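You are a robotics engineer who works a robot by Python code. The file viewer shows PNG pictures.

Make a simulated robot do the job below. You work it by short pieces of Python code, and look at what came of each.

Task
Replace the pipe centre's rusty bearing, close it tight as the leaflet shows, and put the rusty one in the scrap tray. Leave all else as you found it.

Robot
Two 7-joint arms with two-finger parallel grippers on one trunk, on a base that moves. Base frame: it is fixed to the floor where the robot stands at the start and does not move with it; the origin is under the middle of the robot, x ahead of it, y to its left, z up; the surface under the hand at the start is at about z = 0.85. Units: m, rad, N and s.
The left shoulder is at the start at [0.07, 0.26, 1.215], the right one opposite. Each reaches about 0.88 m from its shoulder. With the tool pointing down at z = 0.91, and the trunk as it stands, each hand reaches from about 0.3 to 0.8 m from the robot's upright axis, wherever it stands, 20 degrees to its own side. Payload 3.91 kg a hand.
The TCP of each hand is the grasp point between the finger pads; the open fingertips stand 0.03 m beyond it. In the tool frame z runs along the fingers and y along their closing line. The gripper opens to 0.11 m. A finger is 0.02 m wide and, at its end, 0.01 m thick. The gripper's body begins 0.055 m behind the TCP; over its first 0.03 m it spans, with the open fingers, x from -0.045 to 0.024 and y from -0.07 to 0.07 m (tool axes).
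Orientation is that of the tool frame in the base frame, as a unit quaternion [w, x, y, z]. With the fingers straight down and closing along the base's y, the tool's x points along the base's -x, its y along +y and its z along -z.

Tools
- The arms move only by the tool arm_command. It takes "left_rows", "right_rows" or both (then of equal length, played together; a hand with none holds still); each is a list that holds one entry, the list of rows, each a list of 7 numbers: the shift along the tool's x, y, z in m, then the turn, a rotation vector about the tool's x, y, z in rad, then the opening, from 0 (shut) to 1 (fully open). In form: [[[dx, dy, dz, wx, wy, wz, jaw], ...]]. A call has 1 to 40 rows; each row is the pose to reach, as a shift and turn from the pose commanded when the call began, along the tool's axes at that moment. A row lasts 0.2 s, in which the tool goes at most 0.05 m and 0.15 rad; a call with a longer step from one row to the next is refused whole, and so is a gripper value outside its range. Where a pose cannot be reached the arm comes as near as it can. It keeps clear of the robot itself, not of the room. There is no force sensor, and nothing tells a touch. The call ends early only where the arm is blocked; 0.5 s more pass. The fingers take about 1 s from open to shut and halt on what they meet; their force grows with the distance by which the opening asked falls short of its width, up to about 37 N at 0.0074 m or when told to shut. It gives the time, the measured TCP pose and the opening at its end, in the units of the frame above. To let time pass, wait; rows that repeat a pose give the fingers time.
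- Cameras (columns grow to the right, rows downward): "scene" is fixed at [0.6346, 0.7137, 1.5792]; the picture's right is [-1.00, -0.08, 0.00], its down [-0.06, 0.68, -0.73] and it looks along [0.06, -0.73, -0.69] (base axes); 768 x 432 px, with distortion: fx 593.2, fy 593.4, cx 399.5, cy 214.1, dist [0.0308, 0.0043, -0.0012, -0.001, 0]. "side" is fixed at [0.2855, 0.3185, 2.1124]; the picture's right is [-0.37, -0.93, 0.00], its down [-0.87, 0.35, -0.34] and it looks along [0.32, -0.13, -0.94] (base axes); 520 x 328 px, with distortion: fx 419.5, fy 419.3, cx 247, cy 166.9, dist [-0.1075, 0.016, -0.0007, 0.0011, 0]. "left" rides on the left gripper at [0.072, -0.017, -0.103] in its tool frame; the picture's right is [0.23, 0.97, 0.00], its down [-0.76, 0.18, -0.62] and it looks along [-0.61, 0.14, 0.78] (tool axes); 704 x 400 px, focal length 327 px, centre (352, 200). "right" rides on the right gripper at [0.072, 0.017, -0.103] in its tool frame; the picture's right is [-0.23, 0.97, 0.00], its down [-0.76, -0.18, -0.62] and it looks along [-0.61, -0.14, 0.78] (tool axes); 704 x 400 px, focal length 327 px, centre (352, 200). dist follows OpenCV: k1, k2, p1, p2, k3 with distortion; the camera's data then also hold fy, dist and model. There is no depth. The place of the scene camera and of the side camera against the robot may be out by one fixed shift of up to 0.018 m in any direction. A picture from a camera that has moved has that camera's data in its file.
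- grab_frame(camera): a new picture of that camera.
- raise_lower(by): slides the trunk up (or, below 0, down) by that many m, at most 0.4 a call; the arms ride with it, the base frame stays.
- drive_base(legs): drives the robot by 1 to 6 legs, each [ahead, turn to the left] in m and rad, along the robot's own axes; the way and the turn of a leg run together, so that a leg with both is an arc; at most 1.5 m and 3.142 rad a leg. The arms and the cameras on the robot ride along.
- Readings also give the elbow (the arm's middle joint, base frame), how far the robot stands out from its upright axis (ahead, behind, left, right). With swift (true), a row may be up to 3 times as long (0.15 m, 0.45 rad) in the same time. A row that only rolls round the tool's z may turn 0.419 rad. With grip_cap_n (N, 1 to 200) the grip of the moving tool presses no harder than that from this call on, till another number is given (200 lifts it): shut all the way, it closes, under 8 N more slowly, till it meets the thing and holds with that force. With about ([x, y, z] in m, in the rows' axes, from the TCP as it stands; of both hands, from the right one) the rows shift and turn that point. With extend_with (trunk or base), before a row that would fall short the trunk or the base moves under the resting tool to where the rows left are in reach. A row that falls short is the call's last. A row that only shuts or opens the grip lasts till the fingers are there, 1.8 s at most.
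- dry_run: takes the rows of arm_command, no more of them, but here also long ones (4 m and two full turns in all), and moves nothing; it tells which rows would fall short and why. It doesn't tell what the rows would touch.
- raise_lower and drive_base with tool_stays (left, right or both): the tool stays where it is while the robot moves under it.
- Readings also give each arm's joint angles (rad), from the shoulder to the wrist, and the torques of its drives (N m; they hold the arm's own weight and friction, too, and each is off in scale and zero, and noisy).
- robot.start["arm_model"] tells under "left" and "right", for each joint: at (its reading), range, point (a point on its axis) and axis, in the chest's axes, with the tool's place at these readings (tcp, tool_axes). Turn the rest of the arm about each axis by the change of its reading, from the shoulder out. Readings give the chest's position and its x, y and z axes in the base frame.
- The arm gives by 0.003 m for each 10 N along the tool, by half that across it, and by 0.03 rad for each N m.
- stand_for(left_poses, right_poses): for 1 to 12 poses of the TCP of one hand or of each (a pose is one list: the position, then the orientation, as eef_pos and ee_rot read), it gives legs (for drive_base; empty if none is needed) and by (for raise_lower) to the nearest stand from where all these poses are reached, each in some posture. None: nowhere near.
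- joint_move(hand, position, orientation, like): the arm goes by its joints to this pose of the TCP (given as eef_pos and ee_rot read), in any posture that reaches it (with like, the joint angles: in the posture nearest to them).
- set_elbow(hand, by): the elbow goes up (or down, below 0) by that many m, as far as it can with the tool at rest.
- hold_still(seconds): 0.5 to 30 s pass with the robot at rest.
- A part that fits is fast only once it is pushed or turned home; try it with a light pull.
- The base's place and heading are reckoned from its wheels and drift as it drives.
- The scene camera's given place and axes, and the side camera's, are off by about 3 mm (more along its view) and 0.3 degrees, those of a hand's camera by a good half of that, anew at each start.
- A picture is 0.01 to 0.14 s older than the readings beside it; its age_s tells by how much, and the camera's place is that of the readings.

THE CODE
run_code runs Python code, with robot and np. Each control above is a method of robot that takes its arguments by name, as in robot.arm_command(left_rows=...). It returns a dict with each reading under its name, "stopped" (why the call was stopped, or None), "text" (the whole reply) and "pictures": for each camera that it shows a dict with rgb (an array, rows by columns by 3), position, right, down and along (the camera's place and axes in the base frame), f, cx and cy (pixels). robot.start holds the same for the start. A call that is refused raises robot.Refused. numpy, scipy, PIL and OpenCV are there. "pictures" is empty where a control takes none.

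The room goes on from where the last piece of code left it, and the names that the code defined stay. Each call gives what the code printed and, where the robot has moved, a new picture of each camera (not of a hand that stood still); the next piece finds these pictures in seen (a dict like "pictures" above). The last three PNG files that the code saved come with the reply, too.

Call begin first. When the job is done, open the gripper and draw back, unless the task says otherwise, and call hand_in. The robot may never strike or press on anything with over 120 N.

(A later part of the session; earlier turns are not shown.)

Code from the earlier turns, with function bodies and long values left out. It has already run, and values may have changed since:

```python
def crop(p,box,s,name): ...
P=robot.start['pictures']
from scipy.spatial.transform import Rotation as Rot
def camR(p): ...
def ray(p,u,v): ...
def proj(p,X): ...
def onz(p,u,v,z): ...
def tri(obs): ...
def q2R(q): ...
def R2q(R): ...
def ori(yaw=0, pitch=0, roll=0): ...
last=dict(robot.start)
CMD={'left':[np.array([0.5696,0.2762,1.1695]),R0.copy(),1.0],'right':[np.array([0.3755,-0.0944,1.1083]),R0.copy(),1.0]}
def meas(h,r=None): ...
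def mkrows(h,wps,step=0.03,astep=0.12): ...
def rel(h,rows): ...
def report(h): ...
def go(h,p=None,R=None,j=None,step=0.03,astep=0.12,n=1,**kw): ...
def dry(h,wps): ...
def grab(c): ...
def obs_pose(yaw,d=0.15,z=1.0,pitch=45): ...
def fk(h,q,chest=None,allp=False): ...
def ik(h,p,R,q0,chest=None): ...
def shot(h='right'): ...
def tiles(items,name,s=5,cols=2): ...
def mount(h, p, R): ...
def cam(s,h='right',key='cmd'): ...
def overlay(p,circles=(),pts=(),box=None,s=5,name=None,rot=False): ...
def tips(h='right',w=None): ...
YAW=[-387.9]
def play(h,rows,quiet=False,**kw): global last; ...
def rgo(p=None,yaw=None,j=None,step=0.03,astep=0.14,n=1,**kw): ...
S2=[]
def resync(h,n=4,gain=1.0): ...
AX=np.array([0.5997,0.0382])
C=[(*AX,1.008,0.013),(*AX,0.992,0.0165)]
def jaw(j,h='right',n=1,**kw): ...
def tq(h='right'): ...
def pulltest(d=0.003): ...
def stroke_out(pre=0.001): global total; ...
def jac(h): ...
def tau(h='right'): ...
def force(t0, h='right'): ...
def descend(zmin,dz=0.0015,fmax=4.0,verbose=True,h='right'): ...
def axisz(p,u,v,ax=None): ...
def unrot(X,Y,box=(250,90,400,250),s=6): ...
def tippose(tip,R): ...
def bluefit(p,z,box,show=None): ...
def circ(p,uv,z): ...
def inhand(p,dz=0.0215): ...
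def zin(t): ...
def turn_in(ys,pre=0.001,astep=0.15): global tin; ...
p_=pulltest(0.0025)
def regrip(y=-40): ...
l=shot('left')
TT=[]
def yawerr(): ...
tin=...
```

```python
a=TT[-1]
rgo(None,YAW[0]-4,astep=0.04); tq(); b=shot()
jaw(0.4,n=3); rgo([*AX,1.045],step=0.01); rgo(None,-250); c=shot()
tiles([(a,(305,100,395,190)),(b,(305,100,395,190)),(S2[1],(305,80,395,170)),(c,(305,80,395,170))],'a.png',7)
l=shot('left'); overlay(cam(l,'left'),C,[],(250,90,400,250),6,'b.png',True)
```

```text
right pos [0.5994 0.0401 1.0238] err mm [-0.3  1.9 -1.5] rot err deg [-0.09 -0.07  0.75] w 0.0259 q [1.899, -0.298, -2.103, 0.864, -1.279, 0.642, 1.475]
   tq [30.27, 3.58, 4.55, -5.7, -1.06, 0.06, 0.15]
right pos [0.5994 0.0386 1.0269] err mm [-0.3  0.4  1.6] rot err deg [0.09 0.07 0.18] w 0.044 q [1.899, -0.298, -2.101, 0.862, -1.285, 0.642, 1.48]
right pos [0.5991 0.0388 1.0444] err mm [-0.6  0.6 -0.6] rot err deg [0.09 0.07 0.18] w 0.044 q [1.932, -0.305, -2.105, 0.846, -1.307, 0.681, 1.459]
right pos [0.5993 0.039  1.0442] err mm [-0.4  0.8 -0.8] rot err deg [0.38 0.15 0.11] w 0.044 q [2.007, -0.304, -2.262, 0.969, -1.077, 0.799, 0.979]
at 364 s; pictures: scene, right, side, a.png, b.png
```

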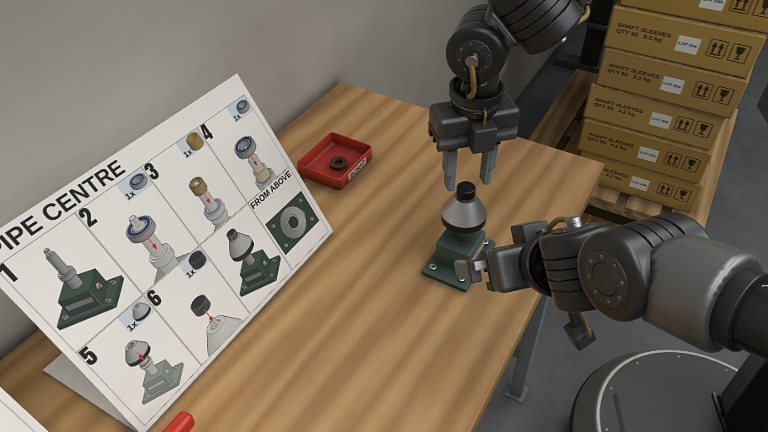

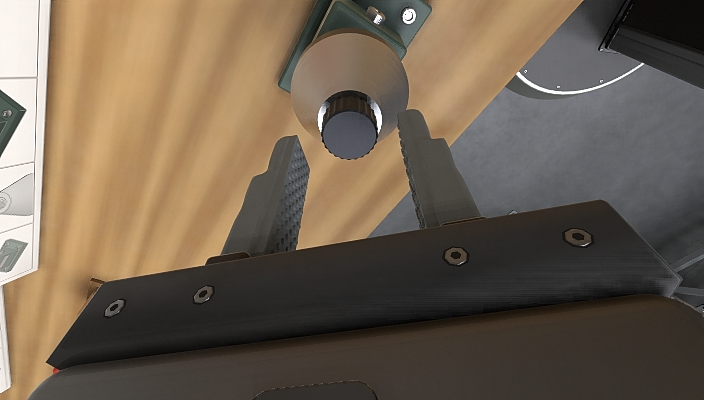

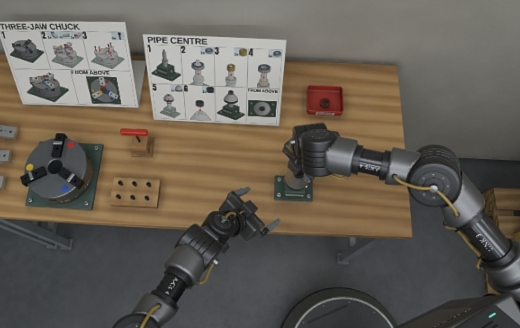

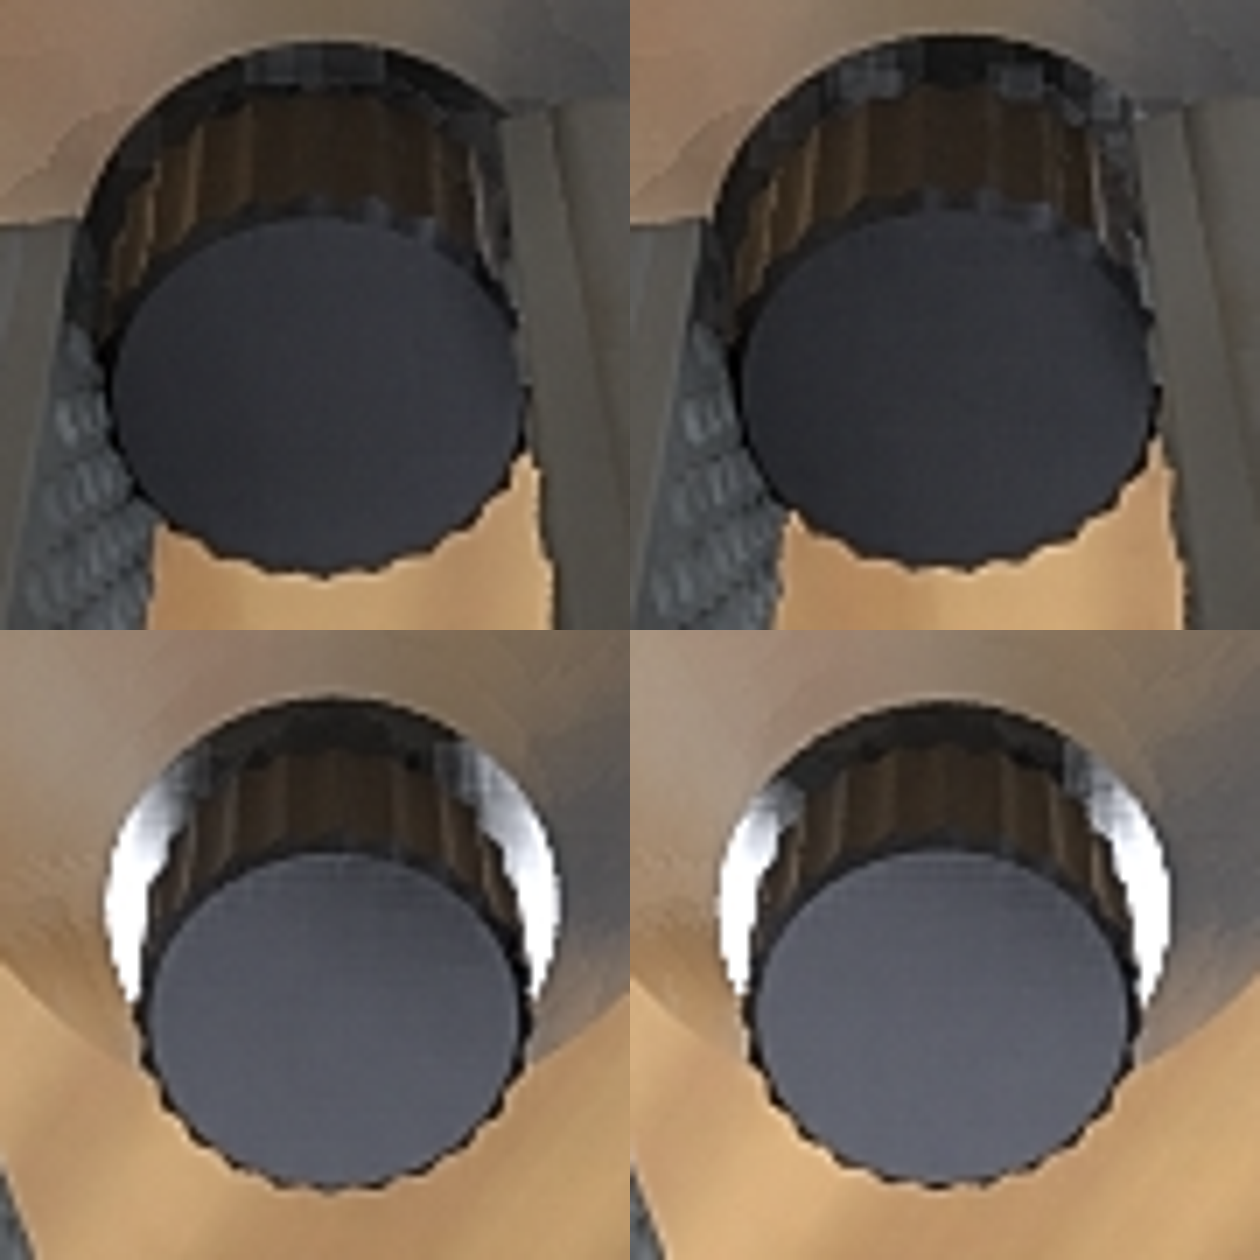

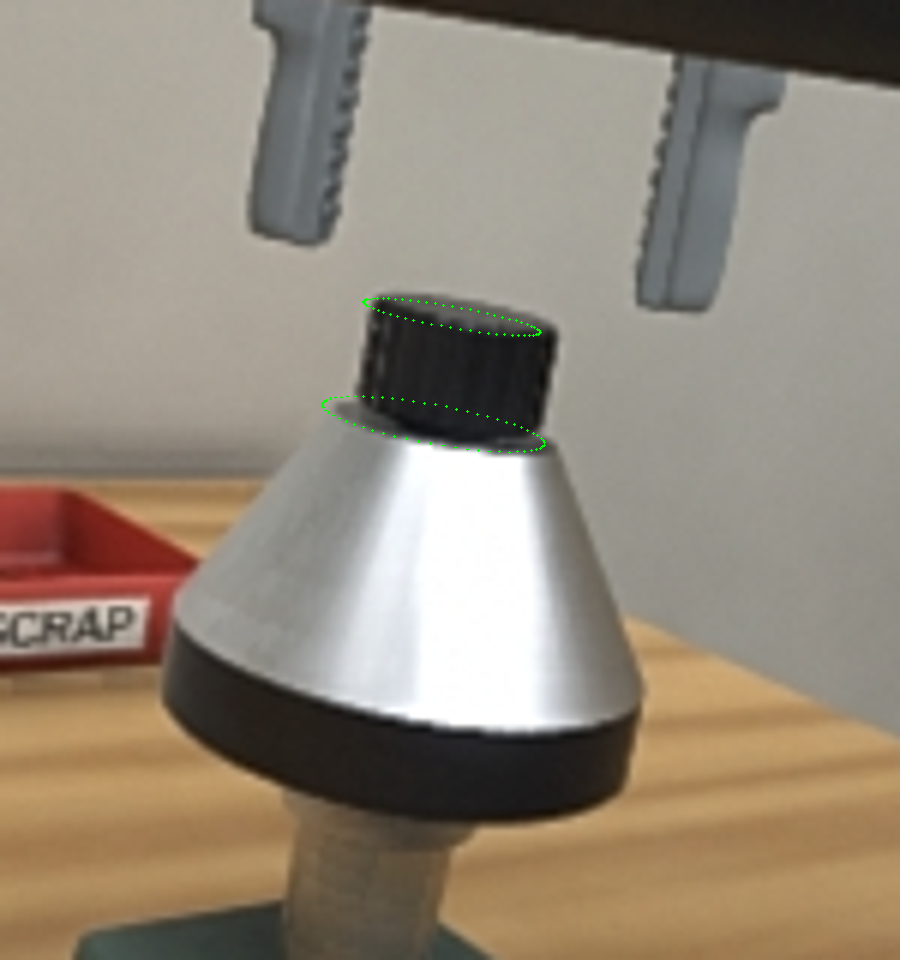

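```python
rgo([*AX,1.11],j=1.0,step=0.02); rgo([0.42,-0.16,1.13],-150)
go('left',[0.47,0.33,1.15],ori(-50,30))
s=grab('scene'); d=grab('side')
tiles([(P['scene'],(270,90,560,310)),(s,(270,90,560,310))],'a.png',3)
tiles([(P['side'],(0,10,420,240)),(d,(0,10,420,240))],'b.png',2.2)
```

```text
right pos [0.6001 0.0384 1.1118] err mm [0.4 0.2 1.8] rot err deg [0.38 0.15 0.11] w 0.11 q [2.117, -0.342, -2.318, 0.887, -1.121, 0.977, 0.909]
right pos [ 0.4202 -0.1605  1.1298] err mm [ 0.2 -0.5 -0.2] rot err deg [ 0.36 -0.02  0.13] w 0.11 q [2.489, 0.347, -2.19, 2.164, -0.881, 0.574, -0.349]
left pos [0.4693 0.3305 1.149 ] err mm [-0.7  0.5 -1. ] rot err deg [-0.16 -0.24 -0.08] w 0.1101 q [2.456, 1.124, -2.091, 2.152, -1.068, 0.368, 1.845]
at 371 s; pictures: scene, right, left, side, a.png, b.png
```

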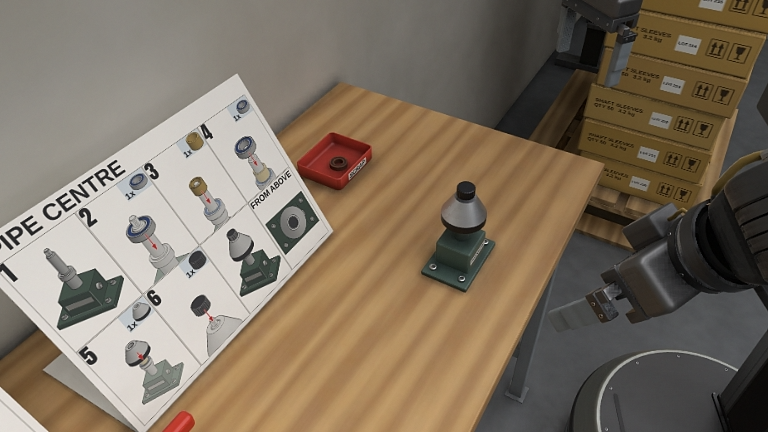

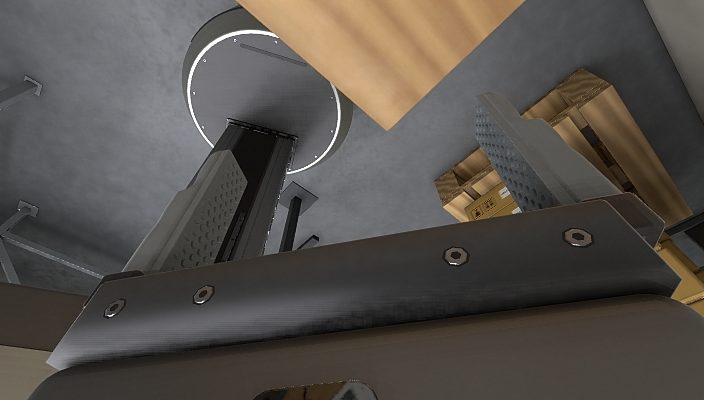

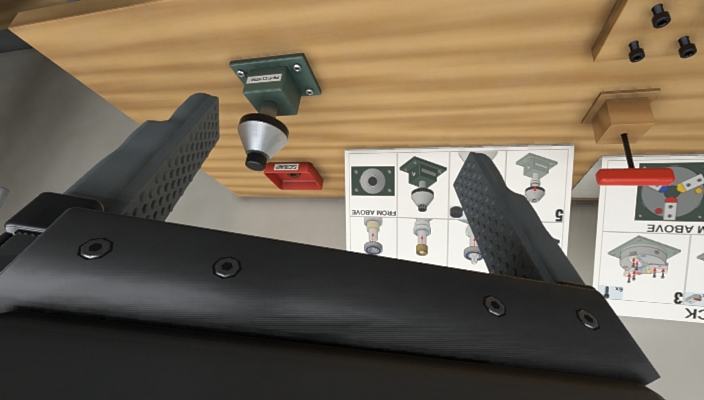

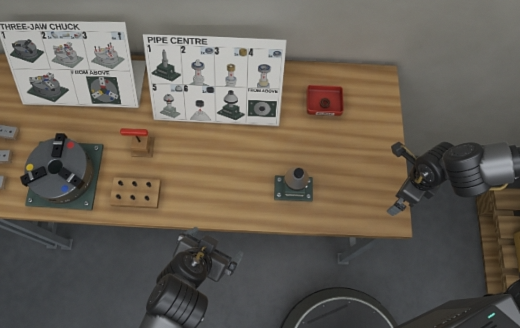

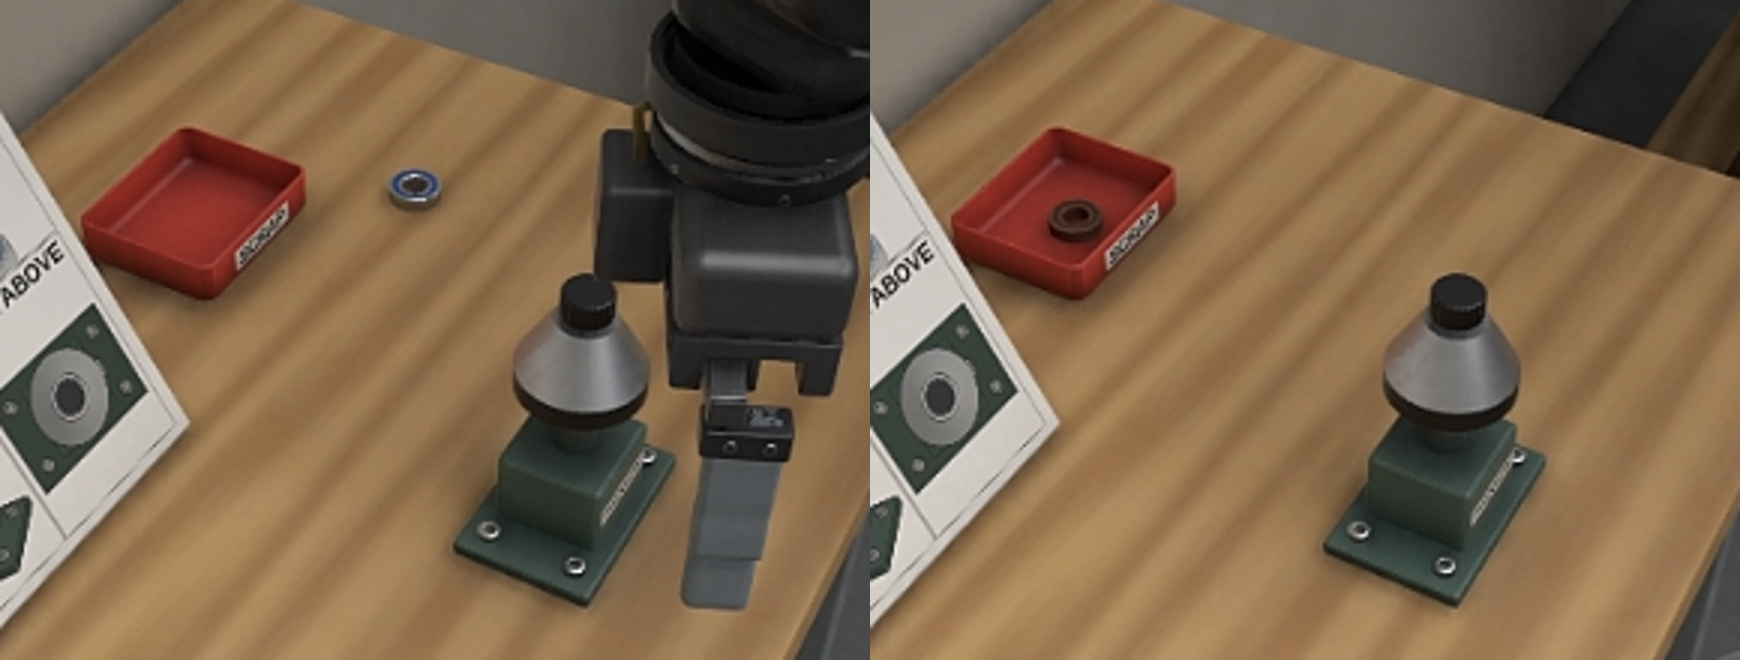

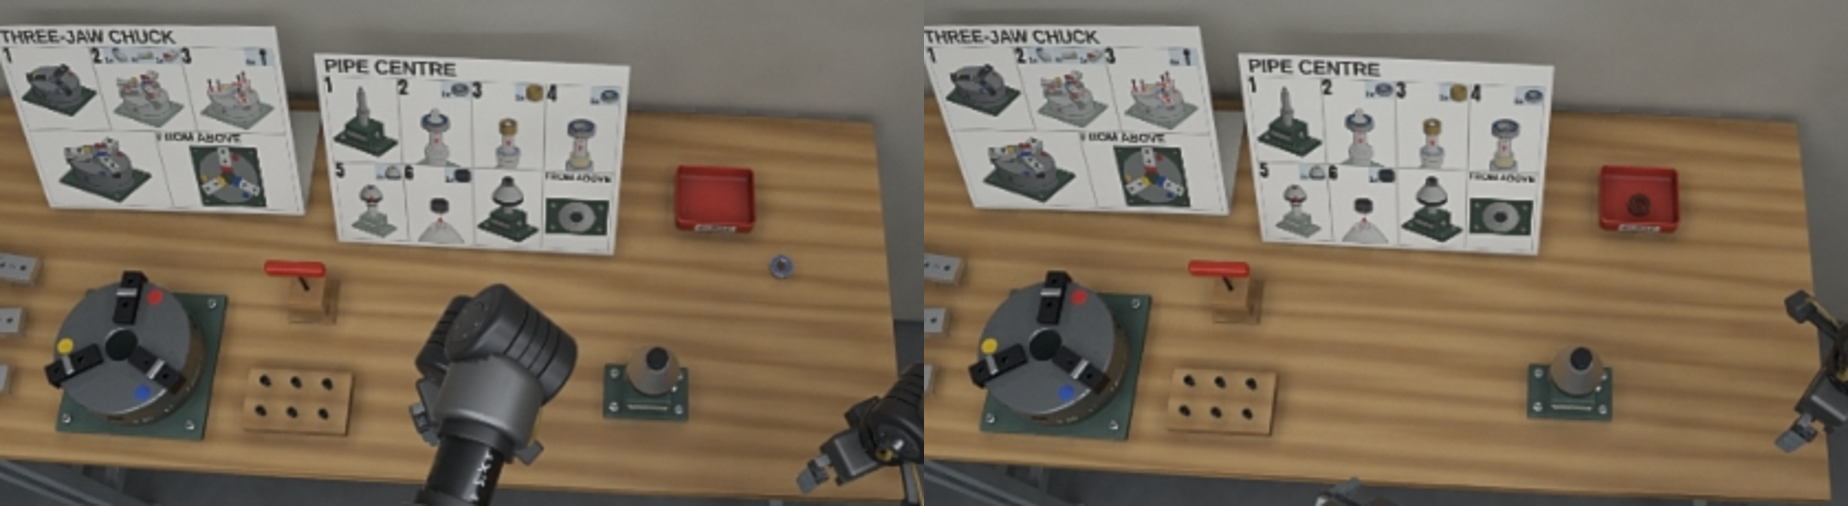

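Request:
hand_in()

```text
Handed in.
```

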